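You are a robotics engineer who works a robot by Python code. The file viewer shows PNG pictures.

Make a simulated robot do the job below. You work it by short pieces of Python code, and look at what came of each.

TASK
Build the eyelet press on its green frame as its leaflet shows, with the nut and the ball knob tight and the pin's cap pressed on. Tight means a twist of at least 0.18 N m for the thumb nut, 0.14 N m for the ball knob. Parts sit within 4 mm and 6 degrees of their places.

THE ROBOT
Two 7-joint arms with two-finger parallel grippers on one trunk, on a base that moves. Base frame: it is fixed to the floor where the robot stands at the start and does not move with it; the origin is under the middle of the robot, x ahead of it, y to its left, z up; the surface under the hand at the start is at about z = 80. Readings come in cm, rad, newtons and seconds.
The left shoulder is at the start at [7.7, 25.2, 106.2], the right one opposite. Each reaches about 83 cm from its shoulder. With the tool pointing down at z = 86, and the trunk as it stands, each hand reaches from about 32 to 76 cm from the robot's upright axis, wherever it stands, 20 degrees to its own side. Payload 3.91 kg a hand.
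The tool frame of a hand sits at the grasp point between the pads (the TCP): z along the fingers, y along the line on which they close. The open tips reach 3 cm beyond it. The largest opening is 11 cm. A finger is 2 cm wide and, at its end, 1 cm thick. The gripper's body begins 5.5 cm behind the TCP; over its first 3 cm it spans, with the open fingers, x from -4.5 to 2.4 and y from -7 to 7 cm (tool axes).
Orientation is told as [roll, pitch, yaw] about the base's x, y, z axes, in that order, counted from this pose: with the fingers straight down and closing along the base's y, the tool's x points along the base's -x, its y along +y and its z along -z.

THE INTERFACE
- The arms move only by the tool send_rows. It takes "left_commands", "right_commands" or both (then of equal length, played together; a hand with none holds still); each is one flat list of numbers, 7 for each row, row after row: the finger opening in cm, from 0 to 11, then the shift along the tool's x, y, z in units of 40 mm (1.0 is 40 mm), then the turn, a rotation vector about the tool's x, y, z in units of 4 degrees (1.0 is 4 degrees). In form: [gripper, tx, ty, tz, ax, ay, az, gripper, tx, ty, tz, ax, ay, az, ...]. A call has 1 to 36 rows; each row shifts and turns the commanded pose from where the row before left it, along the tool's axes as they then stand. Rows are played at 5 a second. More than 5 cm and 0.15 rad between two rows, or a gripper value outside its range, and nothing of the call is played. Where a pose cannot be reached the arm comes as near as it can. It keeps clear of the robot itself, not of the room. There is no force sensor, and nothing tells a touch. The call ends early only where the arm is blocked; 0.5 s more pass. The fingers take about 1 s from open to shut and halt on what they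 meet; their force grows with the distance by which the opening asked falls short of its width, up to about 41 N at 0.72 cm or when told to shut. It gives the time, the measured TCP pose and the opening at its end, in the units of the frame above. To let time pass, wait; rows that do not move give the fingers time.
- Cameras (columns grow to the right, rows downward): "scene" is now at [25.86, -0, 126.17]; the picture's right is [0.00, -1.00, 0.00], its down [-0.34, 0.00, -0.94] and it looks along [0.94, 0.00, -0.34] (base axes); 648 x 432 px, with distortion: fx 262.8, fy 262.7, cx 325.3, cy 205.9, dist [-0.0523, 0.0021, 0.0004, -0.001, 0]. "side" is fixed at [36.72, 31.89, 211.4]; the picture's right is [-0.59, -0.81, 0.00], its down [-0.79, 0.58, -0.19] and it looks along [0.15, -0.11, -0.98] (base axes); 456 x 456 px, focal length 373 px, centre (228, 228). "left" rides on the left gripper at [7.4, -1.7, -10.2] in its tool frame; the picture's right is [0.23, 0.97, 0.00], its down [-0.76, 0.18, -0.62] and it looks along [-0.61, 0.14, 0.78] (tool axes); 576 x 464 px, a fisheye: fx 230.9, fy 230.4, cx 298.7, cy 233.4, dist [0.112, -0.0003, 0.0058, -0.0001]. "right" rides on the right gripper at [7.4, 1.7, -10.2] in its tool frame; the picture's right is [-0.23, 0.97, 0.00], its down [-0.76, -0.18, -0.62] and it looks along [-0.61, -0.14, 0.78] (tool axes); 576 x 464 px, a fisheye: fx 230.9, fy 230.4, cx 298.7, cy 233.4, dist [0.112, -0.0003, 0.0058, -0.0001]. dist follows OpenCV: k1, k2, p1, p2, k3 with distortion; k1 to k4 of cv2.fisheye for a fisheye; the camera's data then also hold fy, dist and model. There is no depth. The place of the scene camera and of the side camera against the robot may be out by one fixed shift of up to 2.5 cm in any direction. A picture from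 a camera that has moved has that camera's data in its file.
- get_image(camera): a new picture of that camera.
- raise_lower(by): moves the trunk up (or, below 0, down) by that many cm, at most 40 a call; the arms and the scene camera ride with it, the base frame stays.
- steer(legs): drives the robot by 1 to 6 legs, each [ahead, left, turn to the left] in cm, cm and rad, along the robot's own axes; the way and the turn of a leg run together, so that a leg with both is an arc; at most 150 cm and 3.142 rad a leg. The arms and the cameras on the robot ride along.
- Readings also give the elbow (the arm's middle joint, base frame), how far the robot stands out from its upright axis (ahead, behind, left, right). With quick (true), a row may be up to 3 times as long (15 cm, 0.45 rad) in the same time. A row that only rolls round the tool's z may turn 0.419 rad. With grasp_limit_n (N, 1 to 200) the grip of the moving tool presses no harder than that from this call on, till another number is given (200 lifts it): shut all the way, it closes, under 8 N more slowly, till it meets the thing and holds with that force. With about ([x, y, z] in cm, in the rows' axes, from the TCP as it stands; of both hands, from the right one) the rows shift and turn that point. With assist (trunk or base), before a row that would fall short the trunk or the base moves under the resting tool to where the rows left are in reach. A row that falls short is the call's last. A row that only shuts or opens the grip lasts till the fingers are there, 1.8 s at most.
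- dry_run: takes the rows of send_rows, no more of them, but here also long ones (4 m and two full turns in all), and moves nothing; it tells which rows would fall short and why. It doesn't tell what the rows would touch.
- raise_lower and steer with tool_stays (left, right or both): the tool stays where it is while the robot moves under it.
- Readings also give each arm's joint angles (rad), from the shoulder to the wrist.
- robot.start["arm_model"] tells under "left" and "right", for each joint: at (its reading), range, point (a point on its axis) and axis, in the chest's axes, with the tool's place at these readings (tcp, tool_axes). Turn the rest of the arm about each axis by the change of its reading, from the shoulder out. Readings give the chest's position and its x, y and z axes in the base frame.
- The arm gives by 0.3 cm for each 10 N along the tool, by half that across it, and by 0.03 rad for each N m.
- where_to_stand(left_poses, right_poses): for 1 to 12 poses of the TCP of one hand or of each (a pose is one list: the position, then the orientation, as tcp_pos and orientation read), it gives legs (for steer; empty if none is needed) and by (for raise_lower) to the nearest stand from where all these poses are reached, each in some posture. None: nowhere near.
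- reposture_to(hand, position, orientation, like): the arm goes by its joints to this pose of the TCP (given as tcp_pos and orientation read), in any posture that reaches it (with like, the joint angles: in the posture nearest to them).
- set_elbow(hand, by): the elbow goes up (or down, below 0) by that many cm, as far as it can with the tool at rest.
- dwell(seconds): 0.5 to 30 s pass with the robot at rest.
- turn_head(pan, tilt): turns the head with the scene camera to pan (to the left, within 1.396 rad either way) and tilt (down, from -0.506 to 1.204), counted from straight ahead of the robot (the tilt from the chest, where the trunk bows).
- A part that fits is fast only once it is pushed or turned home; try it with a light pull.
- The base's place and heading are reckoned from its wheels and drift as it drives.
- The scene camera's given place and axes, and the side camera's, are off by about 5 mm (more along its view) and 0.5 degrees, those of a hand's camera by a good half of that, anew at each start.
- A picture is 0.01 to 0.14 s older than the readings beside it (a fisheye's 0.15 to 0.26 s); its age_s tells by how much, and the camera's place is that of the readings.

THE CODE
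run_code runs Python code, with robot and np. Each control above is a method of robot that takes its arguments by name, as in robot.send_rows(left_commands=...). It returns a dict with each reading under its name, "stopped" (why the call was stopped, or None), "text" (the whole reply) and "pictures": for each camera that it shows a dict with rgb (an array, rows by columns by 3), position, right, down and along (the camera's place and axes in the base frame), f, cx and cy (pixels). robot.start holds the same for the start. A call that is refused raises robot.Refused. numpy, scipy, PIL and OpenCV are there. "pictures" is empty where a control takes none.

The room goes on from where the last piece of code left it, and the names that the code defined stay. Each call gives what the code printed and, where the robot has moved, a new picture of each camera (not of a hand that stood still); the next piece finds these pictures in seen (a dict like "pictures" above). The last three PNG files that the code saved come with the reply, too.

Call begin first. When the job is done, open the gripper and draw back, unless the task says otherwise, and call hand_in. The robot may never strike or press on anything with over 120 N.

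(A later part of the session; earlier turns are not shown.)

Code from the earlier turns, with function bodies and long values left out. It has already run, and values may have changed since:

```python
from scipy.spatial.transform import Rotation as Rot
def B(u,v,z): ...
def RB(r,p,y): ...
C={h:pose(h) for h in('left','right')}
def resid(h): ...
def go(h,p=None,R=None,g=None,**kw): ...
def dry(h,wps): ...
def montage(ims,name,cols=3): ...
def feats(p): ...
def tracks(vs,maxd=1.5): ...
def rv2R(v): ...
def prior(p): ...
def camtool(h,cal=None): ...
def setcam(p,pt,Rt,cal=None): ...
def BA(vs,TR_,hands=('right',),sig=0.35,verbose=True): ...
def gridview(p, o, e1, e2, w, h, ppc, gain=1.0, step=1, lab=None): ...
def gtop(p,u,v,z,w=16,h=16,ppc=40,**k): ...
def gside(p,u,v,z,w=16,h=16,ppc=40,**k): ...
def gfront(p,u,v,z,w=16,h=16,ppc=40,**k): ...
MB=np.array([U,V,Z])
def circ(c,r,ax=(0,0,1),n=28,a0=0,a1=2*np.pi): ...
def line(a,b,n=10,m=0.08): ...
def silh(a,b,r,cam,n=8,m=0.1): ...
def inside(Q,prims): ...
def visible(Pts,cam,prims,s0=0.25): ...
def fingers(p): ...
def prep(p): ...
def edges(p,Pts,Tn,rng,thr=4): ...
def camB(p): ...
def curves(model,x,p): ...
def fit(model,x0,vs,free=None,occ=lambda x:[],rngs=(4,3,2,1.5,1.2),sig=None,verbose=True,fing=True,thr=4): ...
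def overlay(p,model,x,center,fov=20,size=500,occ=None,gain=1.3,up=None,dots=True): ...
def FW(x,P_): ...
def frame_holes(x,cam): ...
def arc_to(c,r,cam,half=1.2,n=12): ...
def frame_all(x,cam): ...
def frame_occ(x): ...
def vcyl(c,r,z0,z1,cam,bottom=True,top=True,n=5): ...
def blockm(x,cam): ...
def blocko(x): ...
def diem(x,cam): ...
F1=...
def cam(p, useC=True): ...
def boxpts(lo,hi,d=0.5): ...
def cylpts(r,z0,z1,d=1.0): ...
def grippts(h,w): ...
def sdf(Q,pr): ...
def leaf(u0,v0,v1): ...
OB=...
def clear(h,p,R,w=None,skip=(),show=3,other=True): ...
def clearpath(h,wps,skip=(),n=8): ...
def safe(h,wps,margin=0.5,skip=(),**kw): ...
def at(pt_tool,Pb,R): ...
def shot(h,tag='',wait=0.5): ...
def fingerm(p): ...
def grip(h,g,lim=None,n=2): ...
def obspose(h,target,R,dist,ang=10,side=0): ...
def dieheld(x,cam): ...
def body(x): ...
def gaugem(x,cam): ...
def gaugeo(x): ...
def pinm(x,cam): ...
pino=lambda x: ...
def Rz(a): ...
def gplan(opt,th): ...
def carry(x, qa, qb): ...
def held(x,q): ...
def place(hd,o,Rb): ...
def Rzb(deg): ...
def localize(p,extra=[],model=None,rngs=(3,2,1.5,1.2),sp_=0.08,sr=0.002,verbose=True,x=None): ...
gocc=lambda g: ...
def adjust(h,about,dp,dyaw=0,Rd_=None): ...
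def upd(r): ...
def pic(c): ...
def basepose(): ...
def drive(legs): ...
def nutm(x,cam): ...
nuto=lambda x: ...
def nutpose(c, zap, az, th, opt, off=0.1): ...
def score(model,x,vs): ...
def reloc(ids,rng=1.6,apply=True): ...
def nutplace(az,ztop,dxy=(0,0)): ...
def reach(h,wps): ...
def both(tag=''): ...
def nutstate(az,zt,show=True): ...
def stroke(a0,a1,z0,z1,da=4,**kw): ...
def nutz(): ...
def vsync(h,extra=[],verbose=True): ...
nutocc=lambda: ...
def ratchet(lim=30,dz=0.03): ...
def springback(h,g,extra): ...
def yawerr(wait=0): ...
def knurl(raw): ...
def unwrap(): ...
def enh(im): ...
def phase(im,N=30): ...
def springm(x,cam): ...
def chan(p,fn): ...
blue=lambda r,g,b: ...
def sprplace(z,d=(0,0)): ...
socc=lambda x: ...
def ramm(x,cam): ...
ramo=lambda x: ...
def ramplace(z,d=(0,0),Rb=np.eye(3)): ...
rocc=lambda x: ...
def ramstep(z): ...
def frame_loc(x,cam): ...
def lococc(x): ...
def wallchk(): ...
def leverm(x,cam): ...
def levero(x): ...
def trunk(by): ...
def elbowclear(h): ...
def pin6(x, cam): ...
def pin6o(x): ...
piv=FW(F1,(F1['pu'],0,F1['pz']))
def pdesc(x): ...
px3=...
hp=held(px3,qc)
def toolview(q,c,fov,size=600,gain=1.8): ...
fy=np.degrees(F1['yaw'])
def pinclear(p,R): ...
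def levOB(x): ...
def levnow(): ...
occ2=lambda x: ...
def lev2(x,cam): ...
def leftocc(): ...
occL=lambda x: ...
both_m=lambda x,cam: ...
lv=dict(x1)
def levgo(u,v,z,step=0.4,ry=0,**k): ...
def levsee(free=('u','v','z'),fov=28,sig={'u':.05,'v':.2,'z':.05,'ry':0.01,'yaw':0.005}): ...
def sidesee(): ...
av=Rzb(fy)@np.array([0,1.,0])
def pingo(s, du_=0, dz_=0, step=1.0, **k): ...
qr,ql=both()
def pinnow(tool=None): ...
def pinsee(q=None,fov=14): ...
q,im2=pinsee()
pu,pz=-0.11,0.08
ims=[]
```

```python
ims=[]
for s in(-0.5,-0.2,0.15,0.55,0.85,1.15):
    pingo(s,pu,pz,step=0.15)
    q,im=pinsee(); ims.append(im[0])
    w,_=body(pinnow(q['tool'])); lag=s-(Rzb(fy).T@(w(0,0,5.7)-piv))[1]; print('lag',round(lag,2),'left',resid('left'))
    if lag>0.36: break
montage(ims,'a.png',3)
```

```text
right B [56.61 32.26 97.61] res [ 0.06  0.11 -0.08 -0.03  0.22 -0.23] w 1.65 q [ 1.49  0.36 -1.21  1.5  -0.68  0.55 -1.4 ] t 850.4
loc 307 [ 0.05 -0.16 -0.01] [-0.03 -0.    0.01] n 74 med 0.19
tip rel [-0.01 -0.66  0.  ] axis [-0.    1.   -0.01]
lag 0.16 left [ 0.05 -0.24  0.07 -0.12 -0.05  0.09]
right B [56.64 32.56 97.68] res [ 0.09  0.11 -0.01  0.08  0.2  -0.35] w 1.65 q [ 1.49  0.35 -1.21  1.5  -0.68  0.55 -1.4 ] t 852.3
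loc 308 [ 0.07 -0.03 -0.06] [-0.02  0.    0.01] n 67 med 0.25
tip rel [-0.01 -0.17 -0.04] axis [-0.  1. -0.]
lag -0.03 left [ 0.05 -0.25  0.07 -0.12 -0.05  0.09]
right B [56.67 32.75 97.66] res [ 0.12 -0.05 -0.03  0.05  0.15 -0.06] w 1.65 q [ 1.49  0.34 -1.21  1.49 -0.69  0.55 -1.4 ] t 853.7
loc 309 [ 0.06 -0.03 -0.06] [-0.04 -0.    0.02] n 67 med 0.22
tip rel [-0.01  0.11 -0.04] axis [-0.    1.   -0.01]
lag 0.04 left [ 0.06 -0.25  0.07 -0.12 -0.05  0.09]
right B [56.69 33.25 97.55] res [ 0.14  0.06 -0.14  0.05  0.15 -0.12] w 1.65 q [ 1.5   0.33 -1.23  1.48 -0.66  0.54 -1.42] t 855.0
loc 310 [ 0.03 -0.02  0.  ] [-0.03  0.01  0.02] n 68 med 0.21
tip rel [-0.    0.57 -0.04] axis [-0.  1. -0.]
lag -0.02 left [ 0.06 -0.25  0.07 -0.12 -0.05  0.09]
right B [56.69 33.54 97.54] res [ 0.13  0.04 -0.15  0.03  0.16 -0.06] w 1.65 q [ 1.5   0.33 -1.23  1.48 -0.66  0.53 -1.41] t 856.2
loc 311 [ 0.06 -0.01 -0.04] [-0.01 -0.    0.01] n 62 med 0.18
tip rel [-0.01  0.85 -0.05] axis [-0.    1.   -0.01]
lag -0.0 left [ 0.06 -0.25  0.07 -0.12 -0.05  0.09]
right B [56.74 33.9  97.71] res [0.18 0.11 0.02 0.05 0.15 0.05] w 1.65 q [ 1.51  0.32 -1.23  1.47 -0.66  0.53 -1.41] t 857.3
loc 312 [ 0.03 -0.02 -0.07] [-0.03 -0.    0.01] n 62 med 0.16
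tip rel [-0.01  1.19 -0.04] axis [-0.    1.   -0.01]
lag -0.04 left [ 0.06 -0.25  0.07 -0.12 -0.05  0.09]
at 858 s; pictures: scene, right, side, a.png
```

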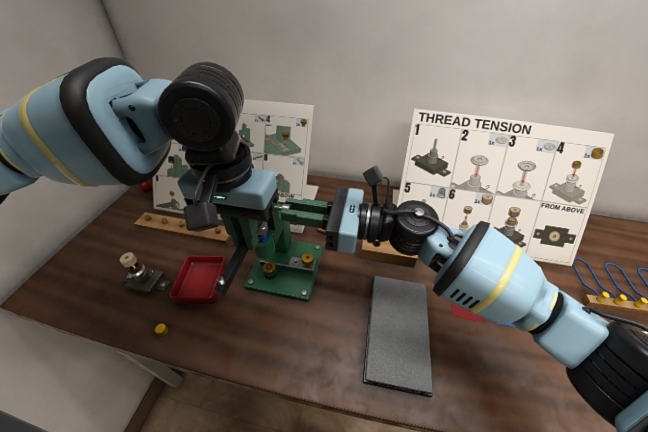

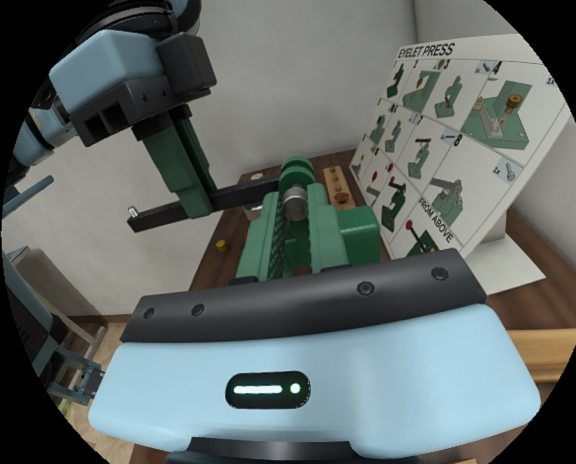

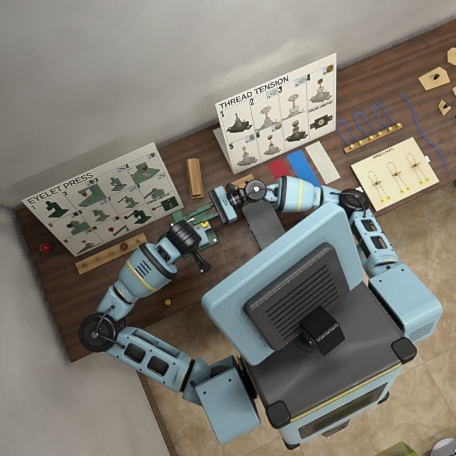

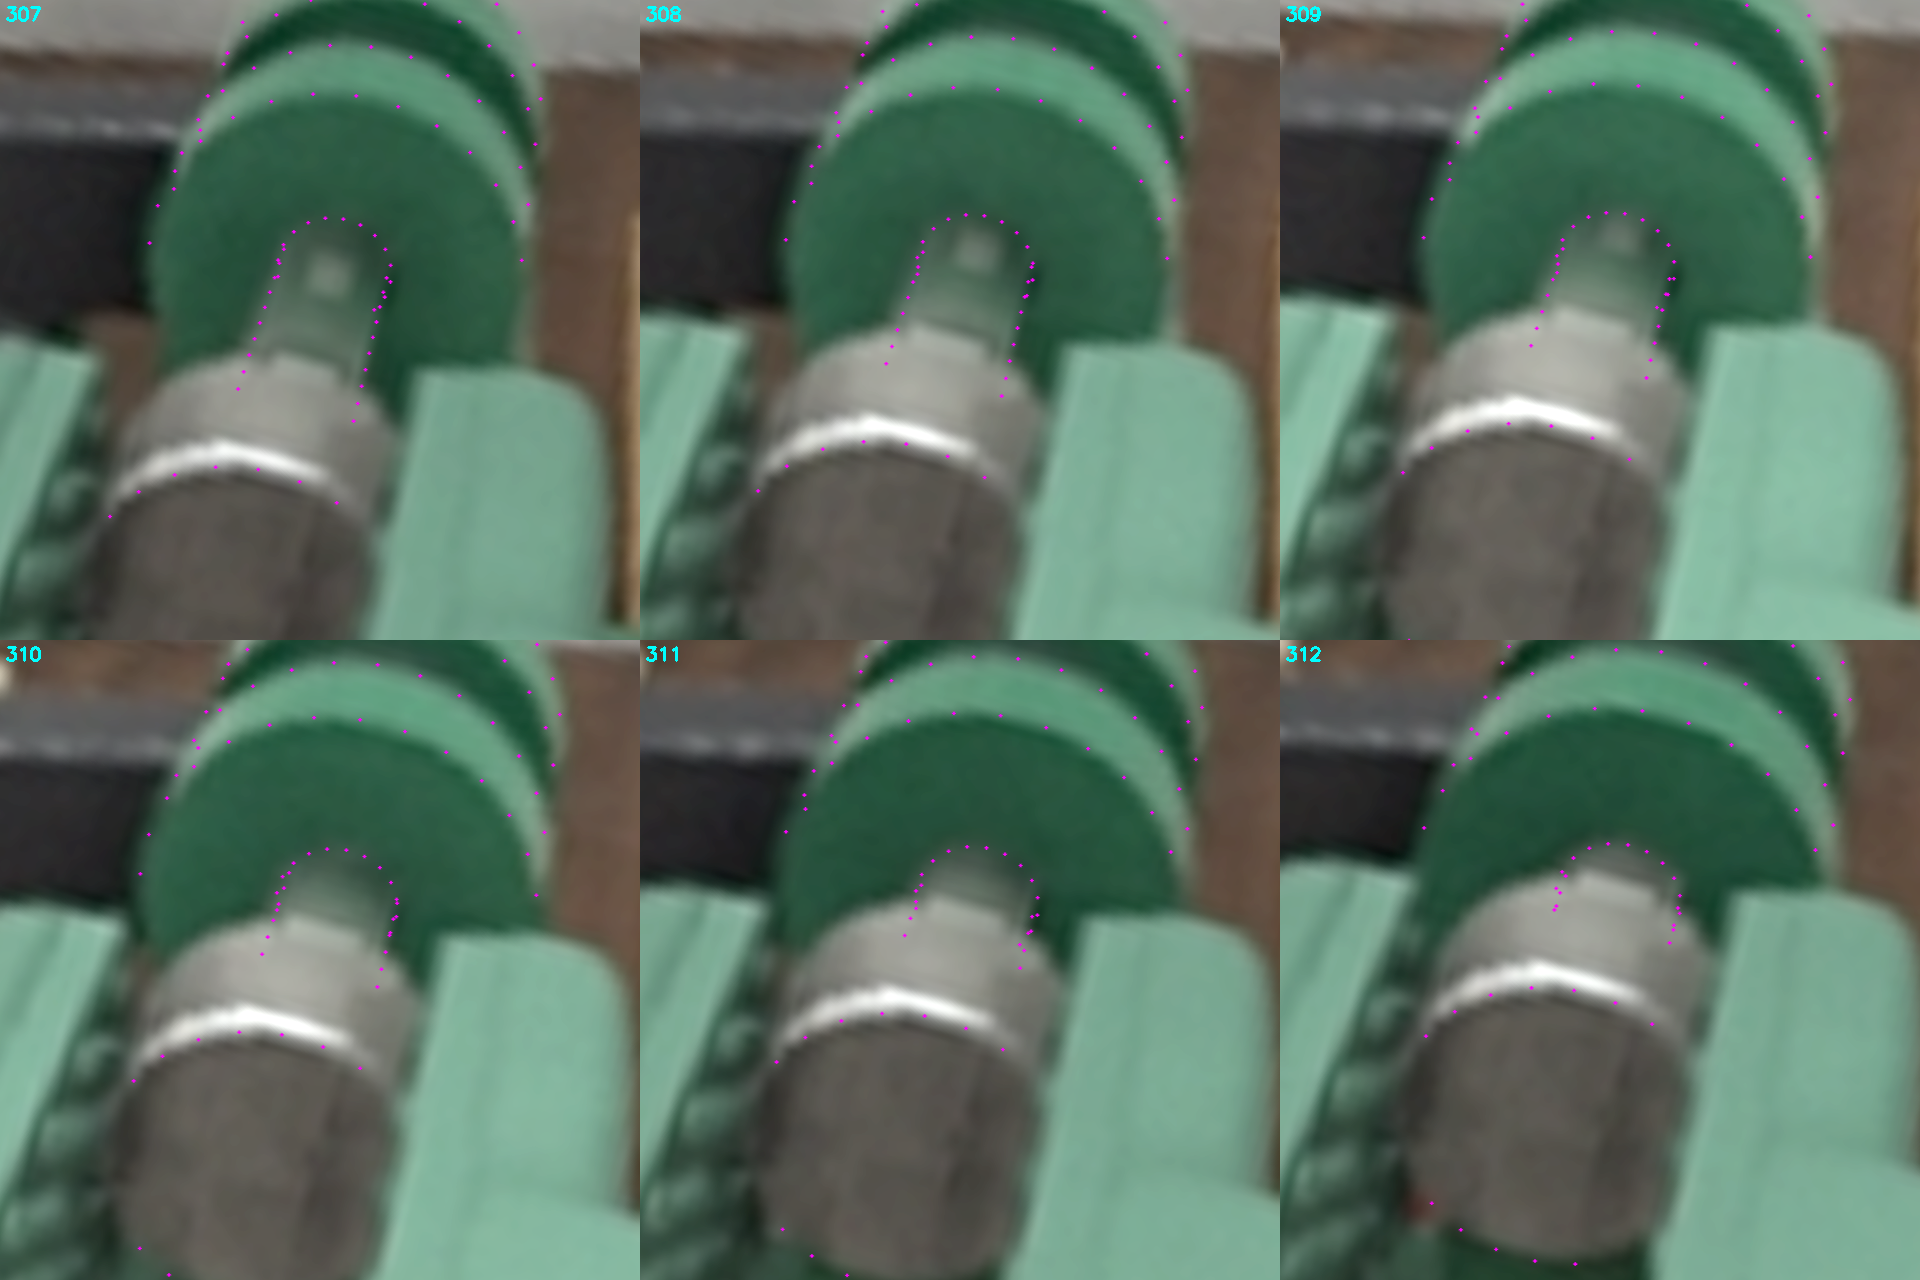

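```python
ims=[]
for s in(1.9,2.55,2.85,3.05):
    pingo(s,pu,pz,step=0.2)
    q,im=pinsee(fov=18); ims.append(im[0])
    w,_=body(pinnow(q['tool'])); lag=s-(Rzb(fy).T@(w(0,0,5.7)-piv))[1]; print('lag',round(lag,2),'left',resid('left'))
    if lag>0.3: break
montage(ims,'a.png',2)
```

```text
right B [56.78 34.54 97.63] res [ 0.21 -0.   -0.06  0.03  0.21  0.17] w 1.65 q [ 1.51  0.3  -1.24  1.45 -0.67  0.53 -1.41] t 859.1
loc 313 [ 0.05 -0.03 -0.04] [-0.01 -0.    0.  ] n 51 med 0.19
tip rel [-0.    1.9  -0.03] axis [-0.    1.   -0.01]
lag 0.0 left [ 0.07 -0.25  0.07 -0.12 -0.17  0.09]
right B [56.74 35.15 97.52] res [ 0.17 -0.05 -0.17  0.1   0.26 -0.23] w 1.65 q [ 1.51  0.28 -1.24  1.45 -0.67  0.52 -1.41] t 860.7
loc 314 [ 0.04 -0.01 -0.01] [-0.01 -0.    0.  ] n 47 med 0.19
tip rel [-0.02  2.55 -0.05] axis [-0.  1. -0.]
lag -0.0 left [ 0.07 -0.25  0.07 -0.12 -0.05  0.09]
right B [56.61 35.49 97.61] res [ 0.04 -0.01 -0.08  0.05  0.15 -0.18] w 1.65 q [ 1.51  0.28 -1.24  1.44 -0.68  0.51 -1.41] t 861.8
loc 315 [ 0.06 -0.02 -0.06] [-0.02 -0.    0.  ] n 44 med 0.22
tip rel [-0.02  2.8  -0.07] axis [-0.    1.   -0.01]
lag 0.05 left [ 0.06 -0.26  0.07 -0.   -0.05  0.14]
right B [56.62 35.49 97.61] res [ 0.04 -0.2  -0.08  0.13  0.18 -0.18] w 1.65 q [ 1.51  0.27 -1.24  1.44 -0.68  0.52 -1.41] t 862.7
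loc 316 [ 0.06 -0.03 -0.09] [-0.01  0.   -0.  ] n 44 med 0.21
tip rel [-0.04  2.89 -0.1 ] axis [-0.  1. -0.]
lag 0.16 left [ 0.06 -0.29  0.08 -0.06 -0.11  0.14]
at 863 s; pictures: scene, right, side, a.png
```

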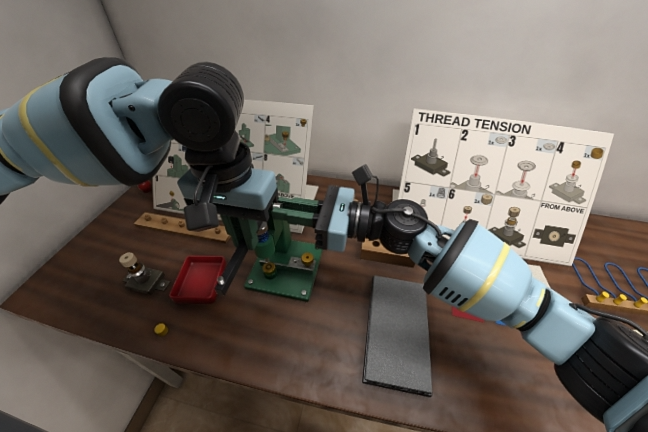

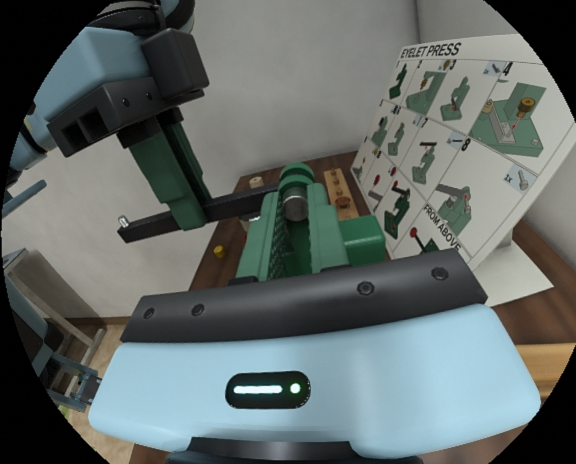

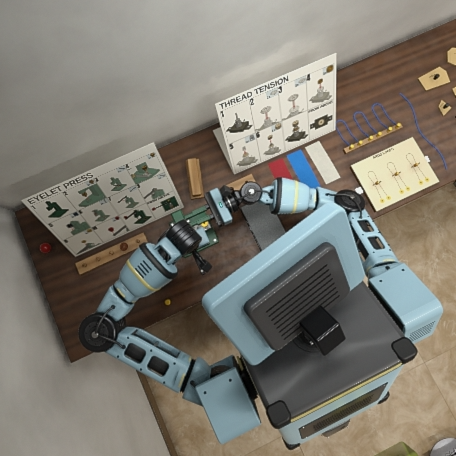

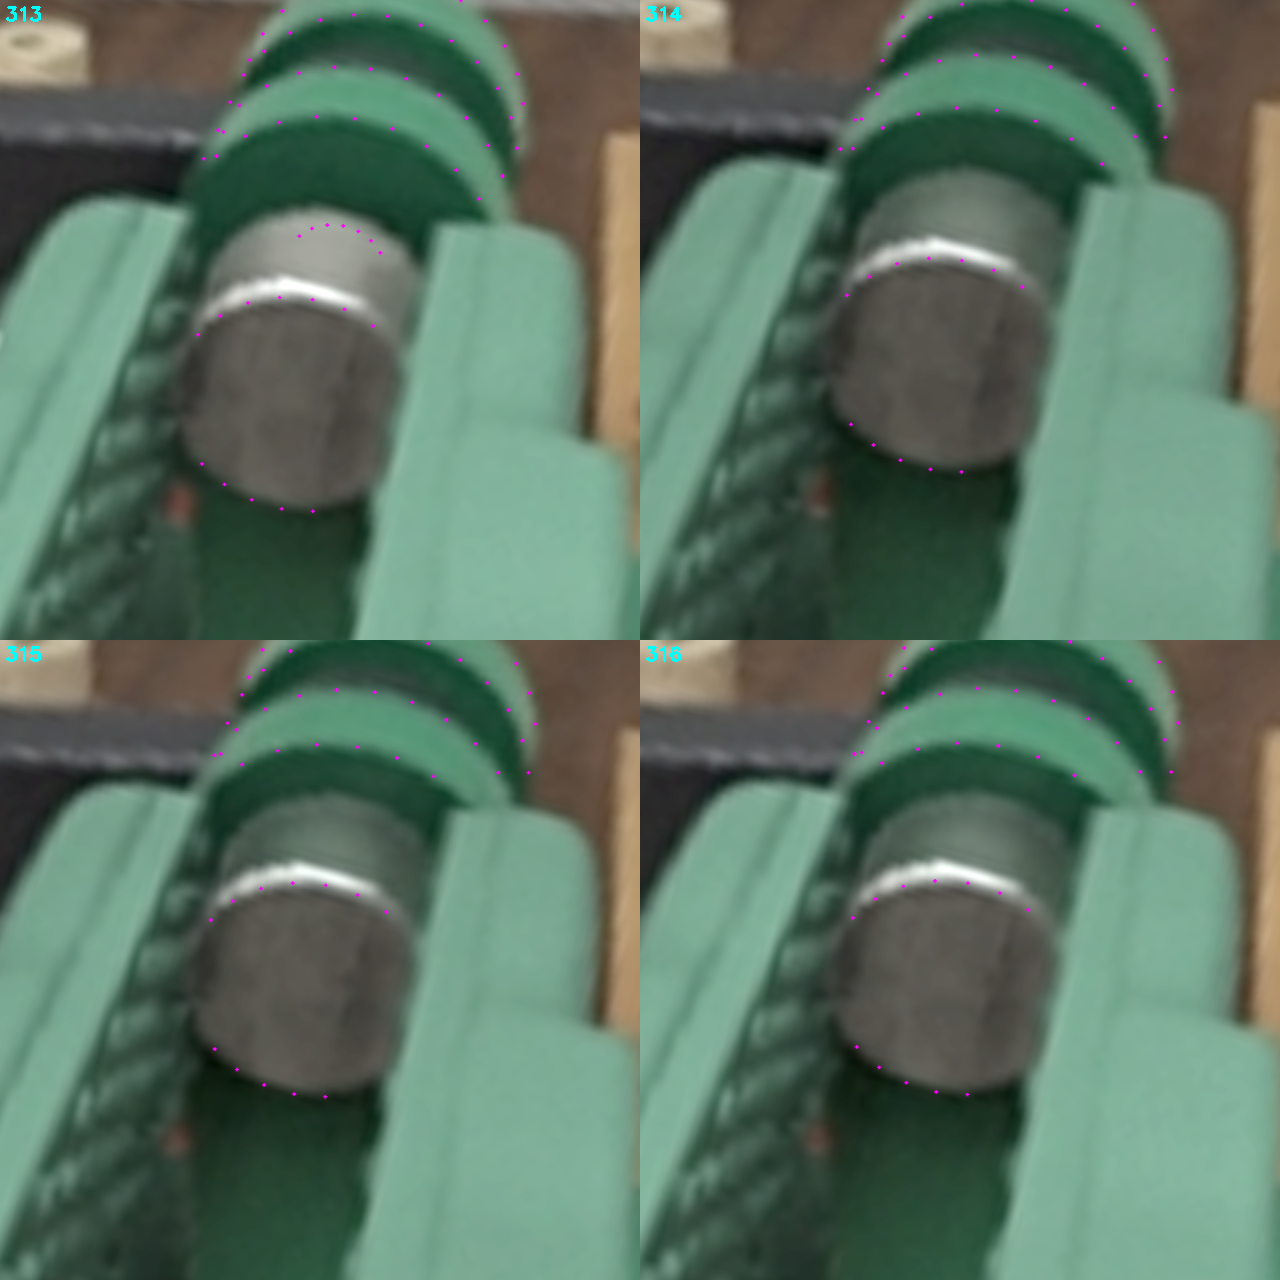

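```python
pingo(2.92,pu,pz,step=0.2)
grip('left',1.6); grip('left',3.0)
qr,ql=both()
p,R=C['left']; go('left',p+B(0,0,7),step=1.5)
qr2,ql2=both()
x=dict(lv); x.update(u=piv[0],v=40.29,z=piv[2],yaw=F1['yaw'],ry=0.0)
qr2=localize(qr2,levero(x))
y=fit(lev2,x,[qr2],free=['ry'],occ=lambda x:levero(x)+lococc(F1),sig={'ry':.1},rngs=(8,6,4,3,2,1.5))
montage([overlay(qr,lev2,y,(48,40.3,97),fov=50,size=640,gain=1.3),overlay(qr2,lev2,y,(48,40.3,97),fov=50,size=640,gain=1.3)],'a.png',2)
```

```text
right B [56.63 35.49 97.61] res [ 0.06 -0.07 -0.08  0.1   0.12 -0.  ] w 1.65 q [ 1.51  0.27 -1.24  1.44 -0.67  0.52 -1.41] t 863.6
left grip 1.62 res [ 0.22 -0.11 -0.06 -0.06 -0.11  0.14]
left grip 3.02 res [ 0.21 -0.16 -0.03 -0.06 -0.11  0.14]
left B [ 48.58  40.69 106.82] res [ 0.26  0.17 -0.11 -0.   -0.05  0.03] w 3.02 q [ 2.24  0.74 -1.39  1.96  1.82 -1.8   1.26] t 868.0
loc 319 [ 0.06  0.01 -0.09] [-0.01  0.    0.01] n 58 med 0.26
ry=-0.017(0.001) | n 104 med 0.30
at 869 s; pictures: scene, left, side, a.png
```

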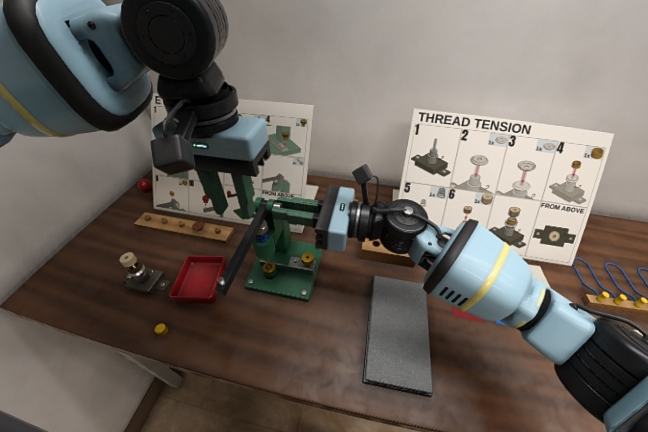

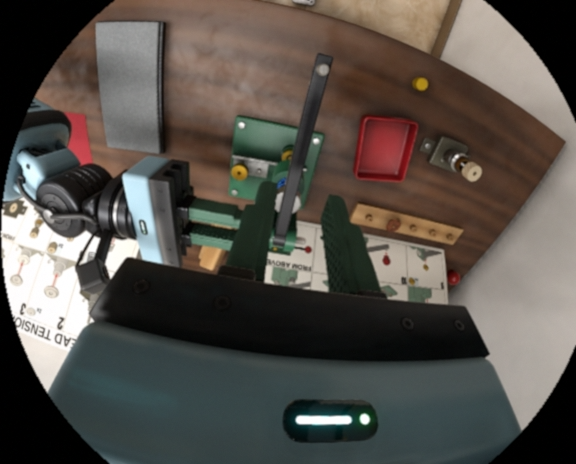

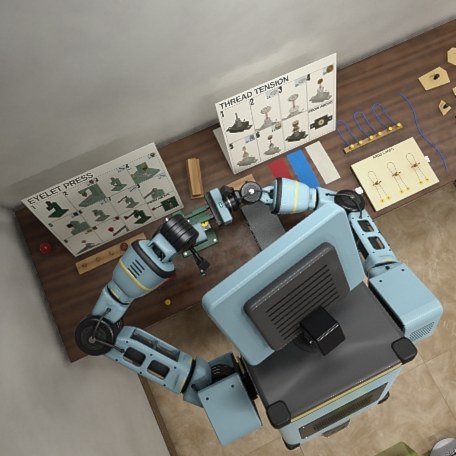

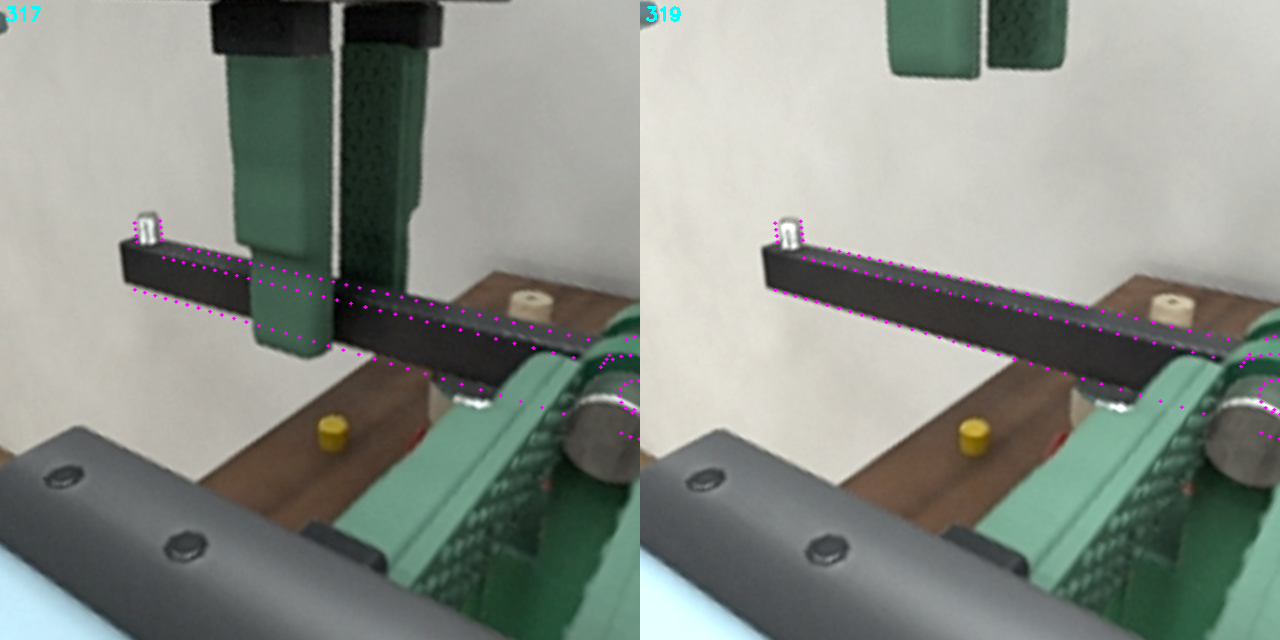

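```python
lvf=dict(y); levOB(lvf)
OB['pin']=('cyl',tuple(piv-av*2.9),tuple(piv+av*2.9),0.4)
OB['lstud']=('cyl',(40.85,40.4,97),(40.85,40.4,99.2),0.5)
vsync('left',levero(lvf))
cands=[(B(46,54,104),RB(0,0,0),3.5),(B(42.5,57,92),RB(0,0,0),3.5),(B(38.5,58.5,87.5),RB(0,0,60),3.5),(B(38.5,59,87),RB(0,0,90),3.5)]
print(clearpath('left',cands)); dry('left',[(p,R) for p,R,g in cands])
```

```text
vsync left [0.17 0.07 0.09] [ 0.   -0.06  0.17] loc-meas [-0.05 -0.06  0.14]
[(4.79, 'finger', 'lever'), (1.75, 'finger', 'tens'), (1.72, 'finger', 'tens'), (2.39, 'finger', 'tens')]
every row is in reach
at 869 s; pictures: scene, side
```

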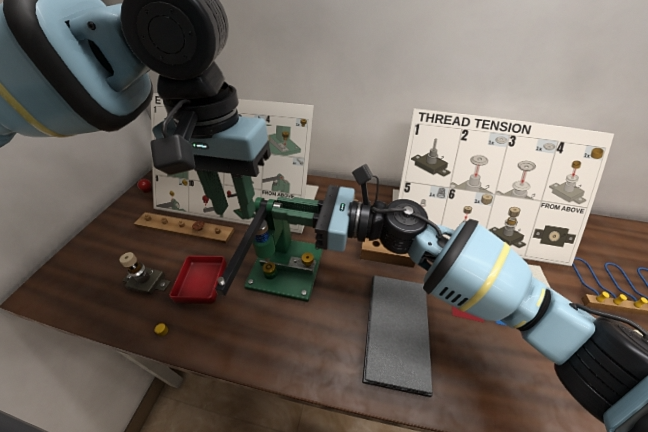

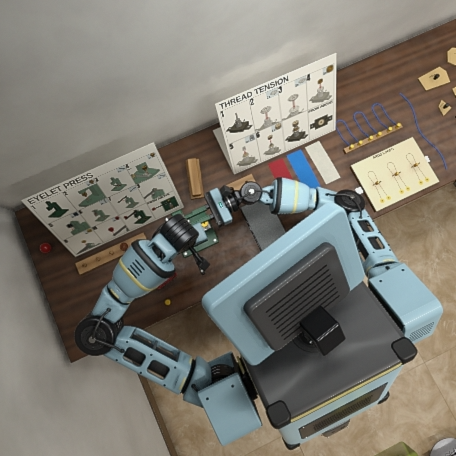

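```python
cands=[(B(46,54,104),RB(0,0,0),3.5),(B(41.5,55.5,92),RB(0,0,0),3.5),(B(36.5,55.5,88),RB(0,0,45),3.5),(B(38.0,59,87),RB(0,0,90),3.5)]
vs=[]
for c in cands:
    safe('left',[c],margin=1.0,step=2.5); wallchk(); vs.append(shot('left'))
montage([gtop(q,38.5,57,80.8,8,8,70) for q in vs],'a.png',2)
```

```text
clear [(4.79, 'finger', 'lever')]
left B [ 46.01  53.9  103.79] res [ 0.01 -0.1  -0.21  0.06 -0.   -0.37] w 3.52 q [ 2.2   1.15 -1.4   2.1   1.77 -1.8   0.97] t 870.7
   left extent V 84.5 elbow [ 27.06  77.06 115.29]
clear [(3.09, 'finger', 'tens')]
left B [41.28 55.52 91.86] res [-0.22  0.02 -0.14 -0.06 -0.    0.09] w 3.52 q [ 1.97  1.32 -1.54  2.3   1.52 -1.54  0.99] t 872.7
   left extent V 86.5 elbow [ 21.88  79.32 111.41]
clear [(3.38, 'finger', 'tens')]
left B [36.46 55.45 87.93] res [-0.04 -0.05 -0.07 -0.12 -0.36 -0.16] w 3.52 q [ 1.83  1.42 -1.57  2.45  1.38 -1.46  1.83] t 875.0
   left extent V 87.3 elbow [ 18.93  80.5  111.01]
clear [(2.89, 'finger', 'tens')]
left B [38.07 58.97 86.89] res [ 0.07 -0.03 -0.11  0.17  0.    0.27] w 3.52 q [ 1.77  1.48 -1.52  2.36  1.38 -1.42  2.48] t 877.3
   left extent V 87.9 elbow [ 16.91  80.83 111.06]
at 878 s; pictures: scene, right, left, side, a.png
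```

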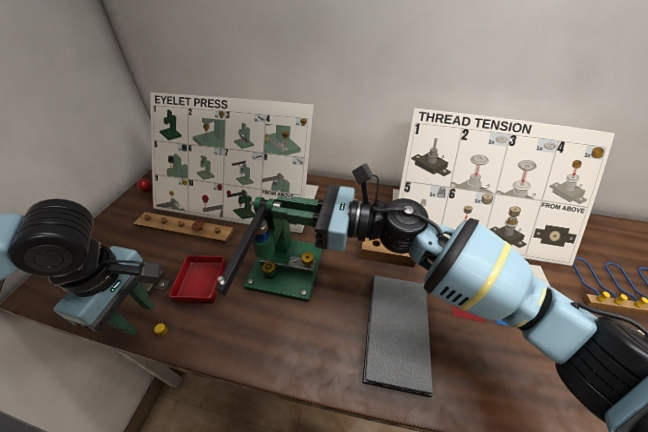

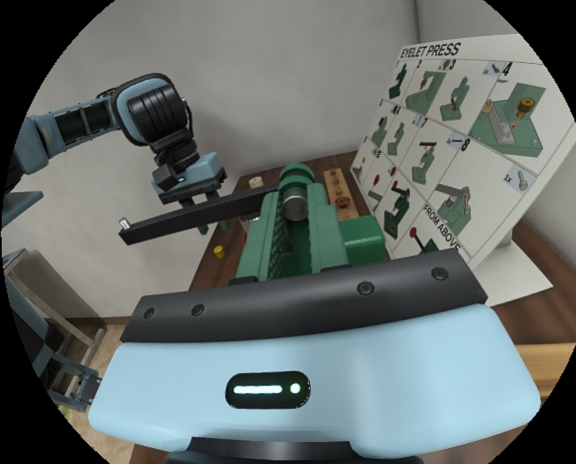

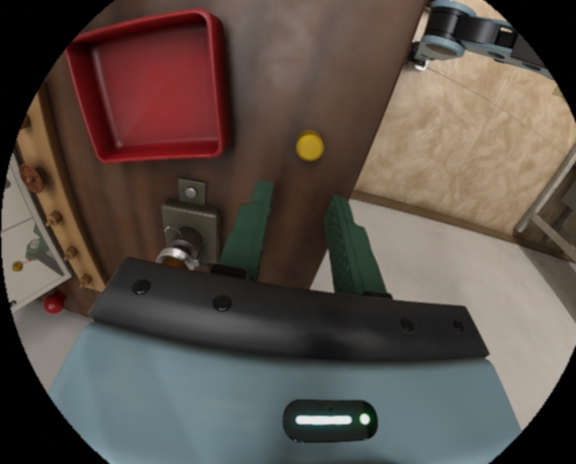

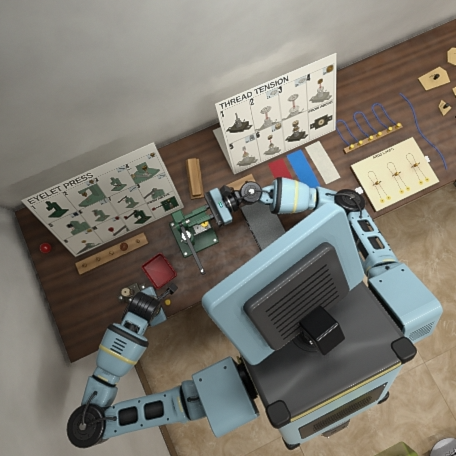

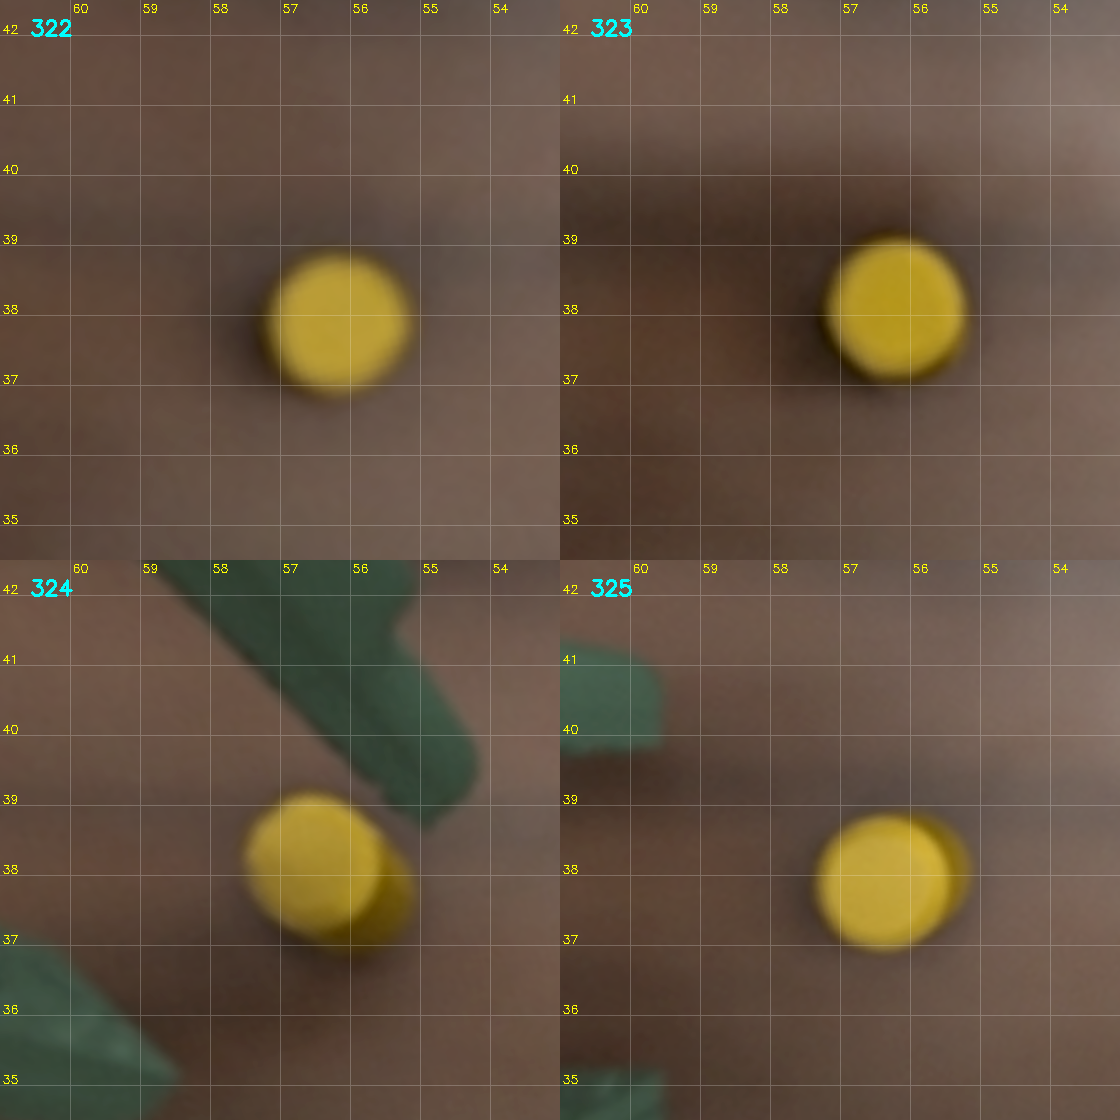

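```python
def capm(x,cam):  # origin: centre of the open (bottom) face, z toward the closed end
    w,Rm=body(x); n=Rm[:,2]; cl=Rm.T@(cam-w(0,0,0)); cs=[]
    a0=np.arctan2(cl[1],cl[0]); t=np.linspace(-1.3,1.3,12)
    def arc(zz,a): return (np.array([w(x['r']*np.cos(b),x['r']*np.sin(b),zz) for b in a]),np.array([Rm@[-np.sin(b),np.cos(b),0] for b in a]))
    if cl[2]>x['h']: cs+=[arc(x['h'],np.linspace(0,6.0,24)),arc(0,a0+t)]
    elif cl[2]<0: cs+=[arc(0,np.linspace(0,6.0,24)),arc(x['h'],a0+t)]
    else: cs+=[arc(0,a0+t),arc(x['h'],a0+t)]
    if np.hypot(cl[0],cl[1])>2: cs.append(silh(w(0,0,0),w(0,0,x['h']),x['r'],cam,4,.2))
    return cs
c0=dict(u=37.95,v=56.2,z=80,yaw=0,r=0.92,h=1.6)
c1=fit(capm,c0,vs[1:],free=['u','v','r','h'])
qr=localize(shot('right'),levero(lvf))
montage([overlay(q,capm,c1,(38,56.2,80.8),fov=f,size=500,gain=1.5) for q,f in zip(vs[1:]+[qr],(12,14,14,8))],'a.png',4)
```

```text
u=37.966(0.007) v=56.196(0.012) r=0.901(0.005) h=1.462(0.034) | n 125 med 0.36
loc 326 [ 0.08 -0.01 -0.08] [-0.    0.    0.01] n 56 med 0.24
at 878 s; pictures: scene, side, a.png
```

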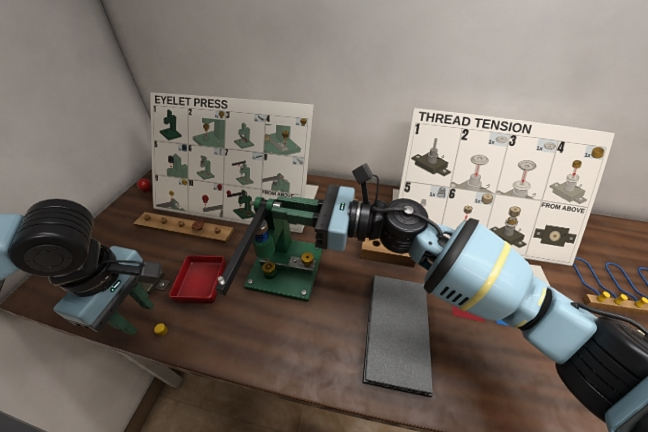

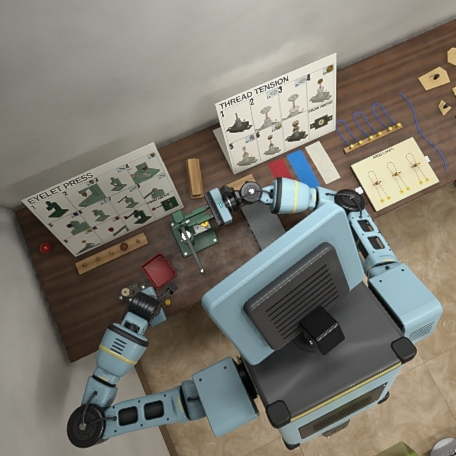

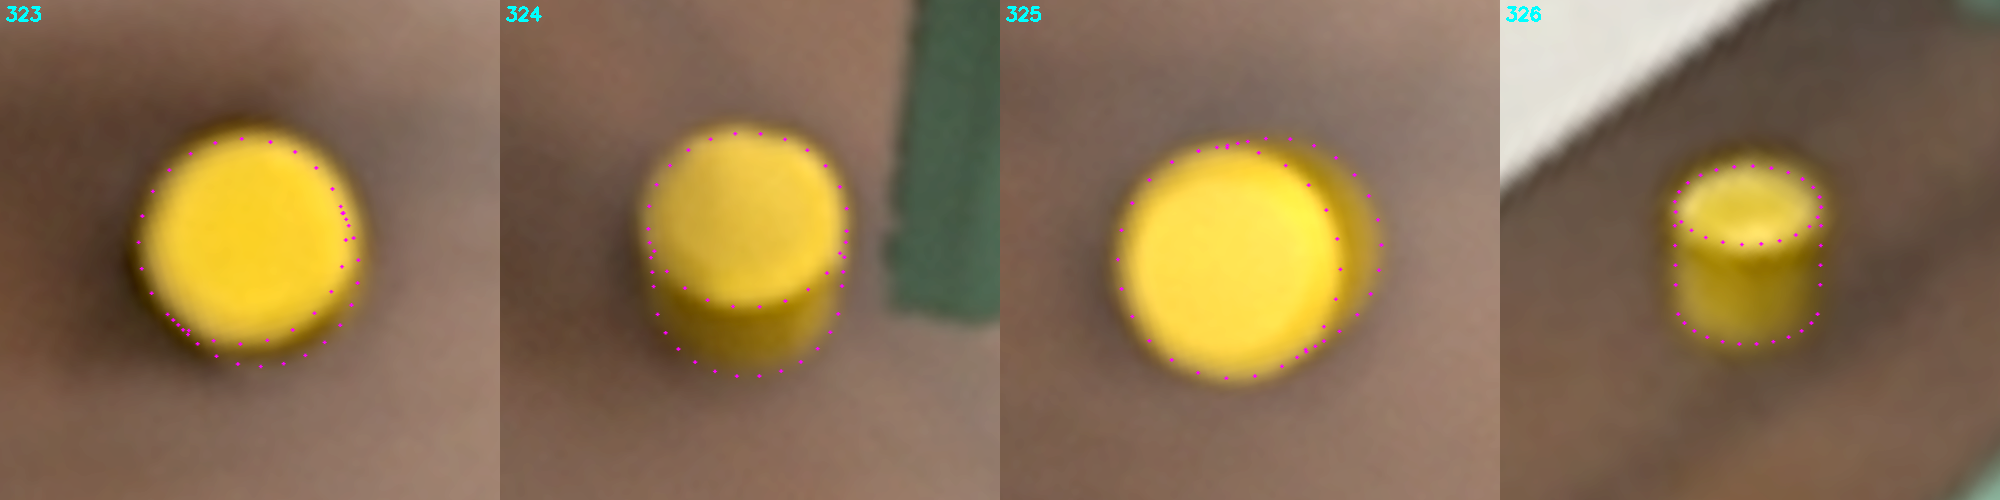

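```python
Rc=RB(0,0,90)
safe('left',[(B(c1['u'],c1['v'],86),Rc,3.5)],step=1.5)
q=shot('left'); c2=fit(capm,c1,[q],free=['u','v']); print(held(c2,q)[0])
safe('left',[(B(c2['u'],c2['v'],83.35),Rc,3.5)],margin=0.2,step=1.0)
q=shot('left'); c3=fit(capm,c2,[q],free=['u','v']); print(held(c3,q)[0])
montage([overlay(q,capm,c3,(38,56.2,80.8),fov=25,size=600,gain=1.5)],'a.png',1)
```

```text
clear [(2.96, 'finger', 'tens')]
left B [37.9  56.15 85.96] res [-0.07 -0.04 -0.04  0.11 -0.06  0.1 ] w 3.52 q [ 1.73  1.39 -1.55  2.37  1.32 -1.42  2.58] t 879.2
u=38.010(0.010) v=56.116(0.011) | n 45 med 0.28
[ 0.07 -0.1   6.02]
clear [(0.35, 'finger', 'table')]
left B [37.91 56.07 83.24] res [-0.1  -0.05 -0.11  0.   -0.06  0.1 ] w 3.52 q [ 1.71  1.38 -1.57  2.36  1.27 -1.38  2.59] t 880.6
u=37.967(0.009) v=56.175(0.011) | n 44 med 0.24
[-0.08 -0.05  3.34]
at 881 s; pictures: scene, left, side, a.png
```

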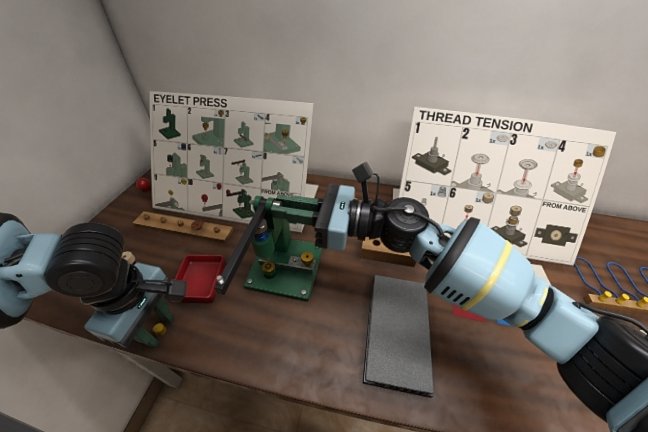

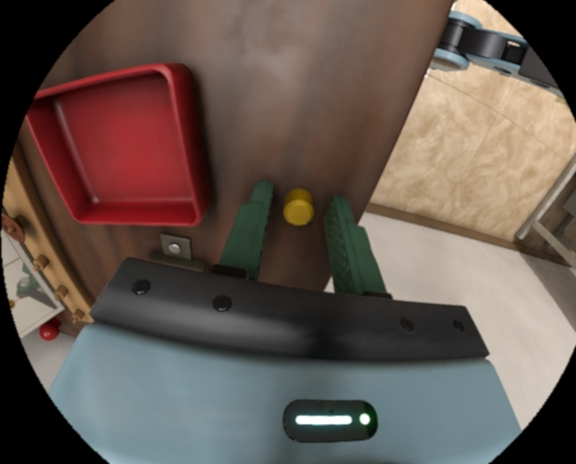

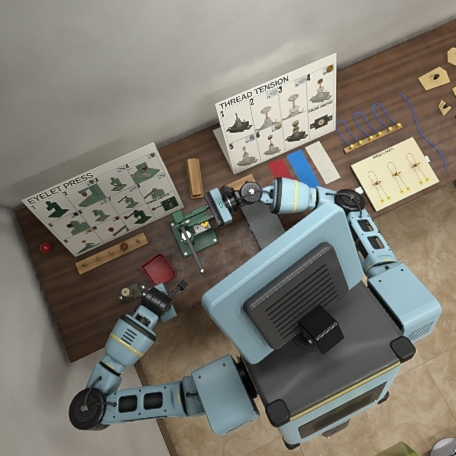

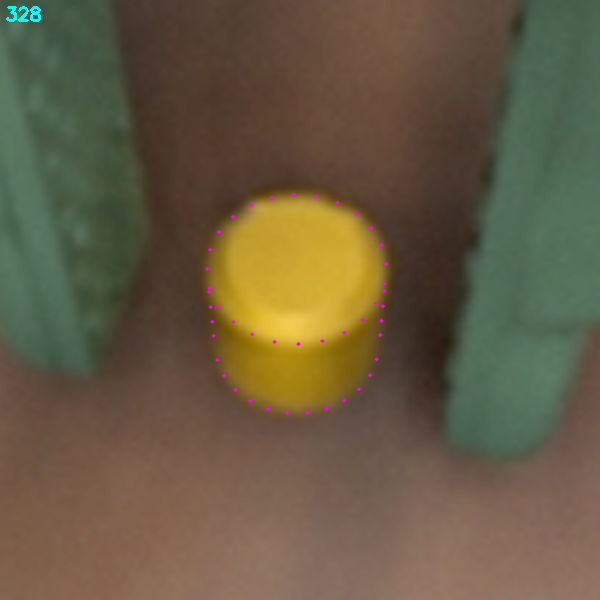

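```python
p,R=C['left']; go('left',p+B(-0.03,0.06,-0.05),step=0.3)
grip('left',0,12); grip('left',0,200)
q0=shot('left'); c4=fit(capm,c3,[q0],free=['u','v']); hc=held(c4,q0); print(hc)
p,R=C['left']; safe('left',[(p+B(0,0,4),R,0),(B(40,58,101),R,0)],margin=0.1,step=2.5)
RC=RB(0,90,90+fy)
wps=[(B(48,56,103),RB(0,45,90),0),(B(56.8,52,99.5),RC,0)]
print(clearpath('left',wps)); dry('left',[(p,R) for p,R,g in wps]+[(B(56.8,45,97.6),RC)])
```

```text
left B [37.85 56.14 83.33] res [-0.13 -0.03  0.03  0.   -0.06  0.1 ] w 3.52 q [ 1.71  1.38 -1.57  2.36  1.27 -1.38  2.59] t 881.6
left grip 1.73 res [-0.11 -0.06  0.01  0.34 -0.23  0.04]
left grip 1.66 res [-0.11 -0.17 -0.01  0.06 -0.23  0.22]
u=37.914(0.020) v=56.115(0.010) | n 22 med 0.10
(array([0.  , 0.04, 3.36]), array([[ 0., -1., -0.],
       [-1., -0., -0.],
       [ 0.,  0., -1.]]))
clear [(0.8, 'finger', 'table'), (5.25, 'cam', 'lever')]
left B [ 40.05  57.89 101.04] res [ 0.05 -0.11  0.04  0.17 -0.23  0.22] w 1.66 q [ 2.    1.39 -1.22  2.3   1.75 -1.79  2.51] t 886.7
[(11.04, 'finger', 'tens'), (5.85, 'finger', 'pin')]
every row is in reach
at 887 s; pictures: scene, right, left, side
```

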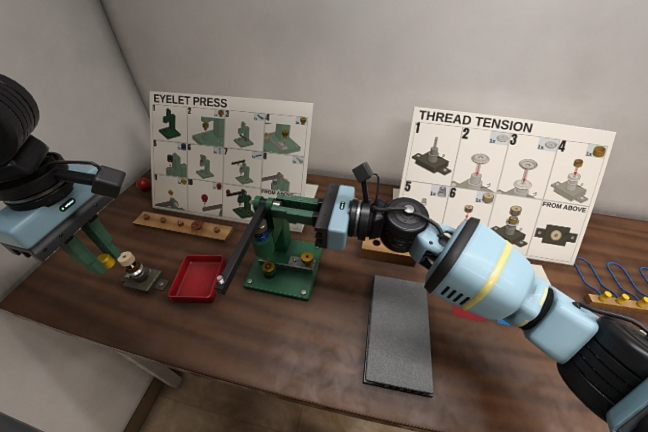

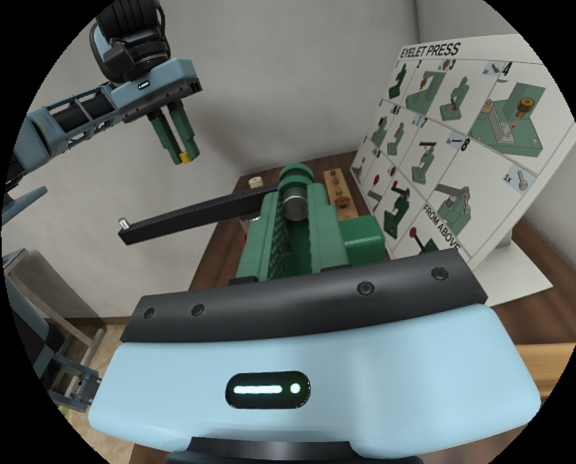

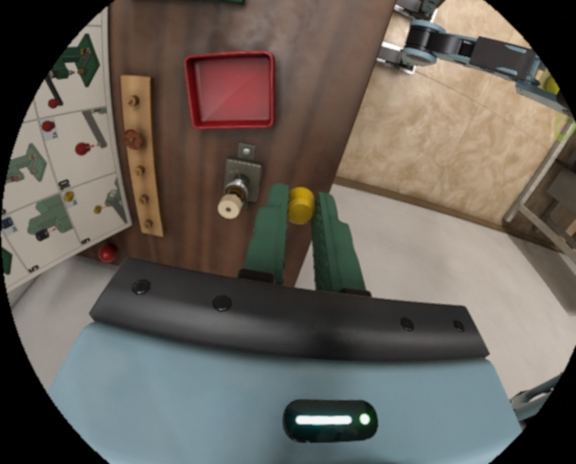

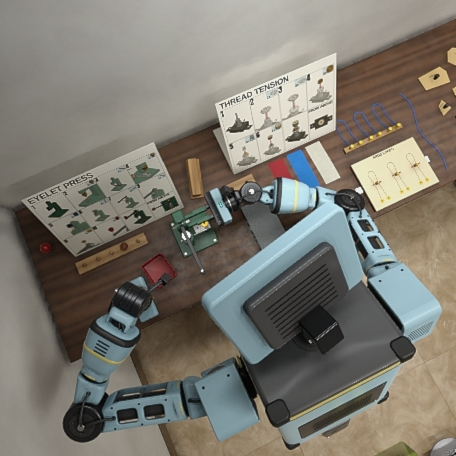

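```python
for wp in [(B(47,53,104),RB(0,30,90),0),(B(52,50,104),RB(0,60,90),0),(B(56.8,48.5,102),RC,0)]:
    safe('left',[wp],margin=1.0,step=2.5); v=wallchk(); print(elbowclear('left'))
    if v>92: break
qr,ql=both()
def capnow(tool=None):
    p,R=tool or C['left']; o=MB@(p+R@hc[0]); e=Rot.from_matrix(MB@R@hc[1]).as_euler('xyz'); y=dict(c1); y.update(u=o[0],v=o[1],z=o[2],rx=e[0],ry=e[1],yaw=e[2]); return y
qr=localize(qr,levero(lvf)); ql=localize(ql,levero(lvf)); x=capnow(ql['tool']); cc=(x['u'],x['v'],x['z'])
montage([overlay(qr,capm,x,cc,fov=12,size=640),overlay(ql,lambda x,c:capm(x,c)+frame_loc(F1,c),x,(56.8,44,100),fov=40,size=640)],'a.png',2)
```

```text
clear [(10.24, 'finger', 'lever')]
left B [ 47.01  52.94 103.93] res [ 0.01 -0.06 -0.07 -0.14 -0.15 -0.04] w 1.66 q [ 1.91  1.3  -1.17  2.    2.04 -1.48  2.3 ] t 888.2
   left extent V 86.8 elbow [ 22.63  79.21 112.14]
[(8.8, 'wall'), (26.0, 'tens')]
clear [(6.97, 'finger', 'pin')]
left B [ 52.06  49.79 103.97] res [ 0.06 -0.21 -0.03 -0.16 -0.17  0.17] w 1.66 q [ 1.69  1.24 -1.11  1.77  2.42 -1.21  1.96] t 889.7
   left extent V 86.0 elbow [ 23.71  78.36 109.33]
[(9.6, 'wall'), (23.1, 'tens')]
clear [(3.79, 'finger', 'pin')]
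left B [ 56.78  48.27 101.74] res [-0.02 -0.23 -0.26 -0.06  0.08 -0.13] w 1.66 q [ 1.35  1.01 -0.87  1.48  2.77 -1.24  1.62] t 891.1
   left extent V 82.6 elbow [ 27.06  74.76 101.25]
[(13.2, 'wall'), (14.6, 'table')]
loc 330 [ 0.07 -0.02 -0.1 ] [-0.02 -0.    0.02] n 57 med 0.26
loc 331 [ 0.   -0.07  0.03] [-0.06  0.    0.01] n 56 med 0.59
at 892 s; pictures: scene, right, left, side, a.png
```

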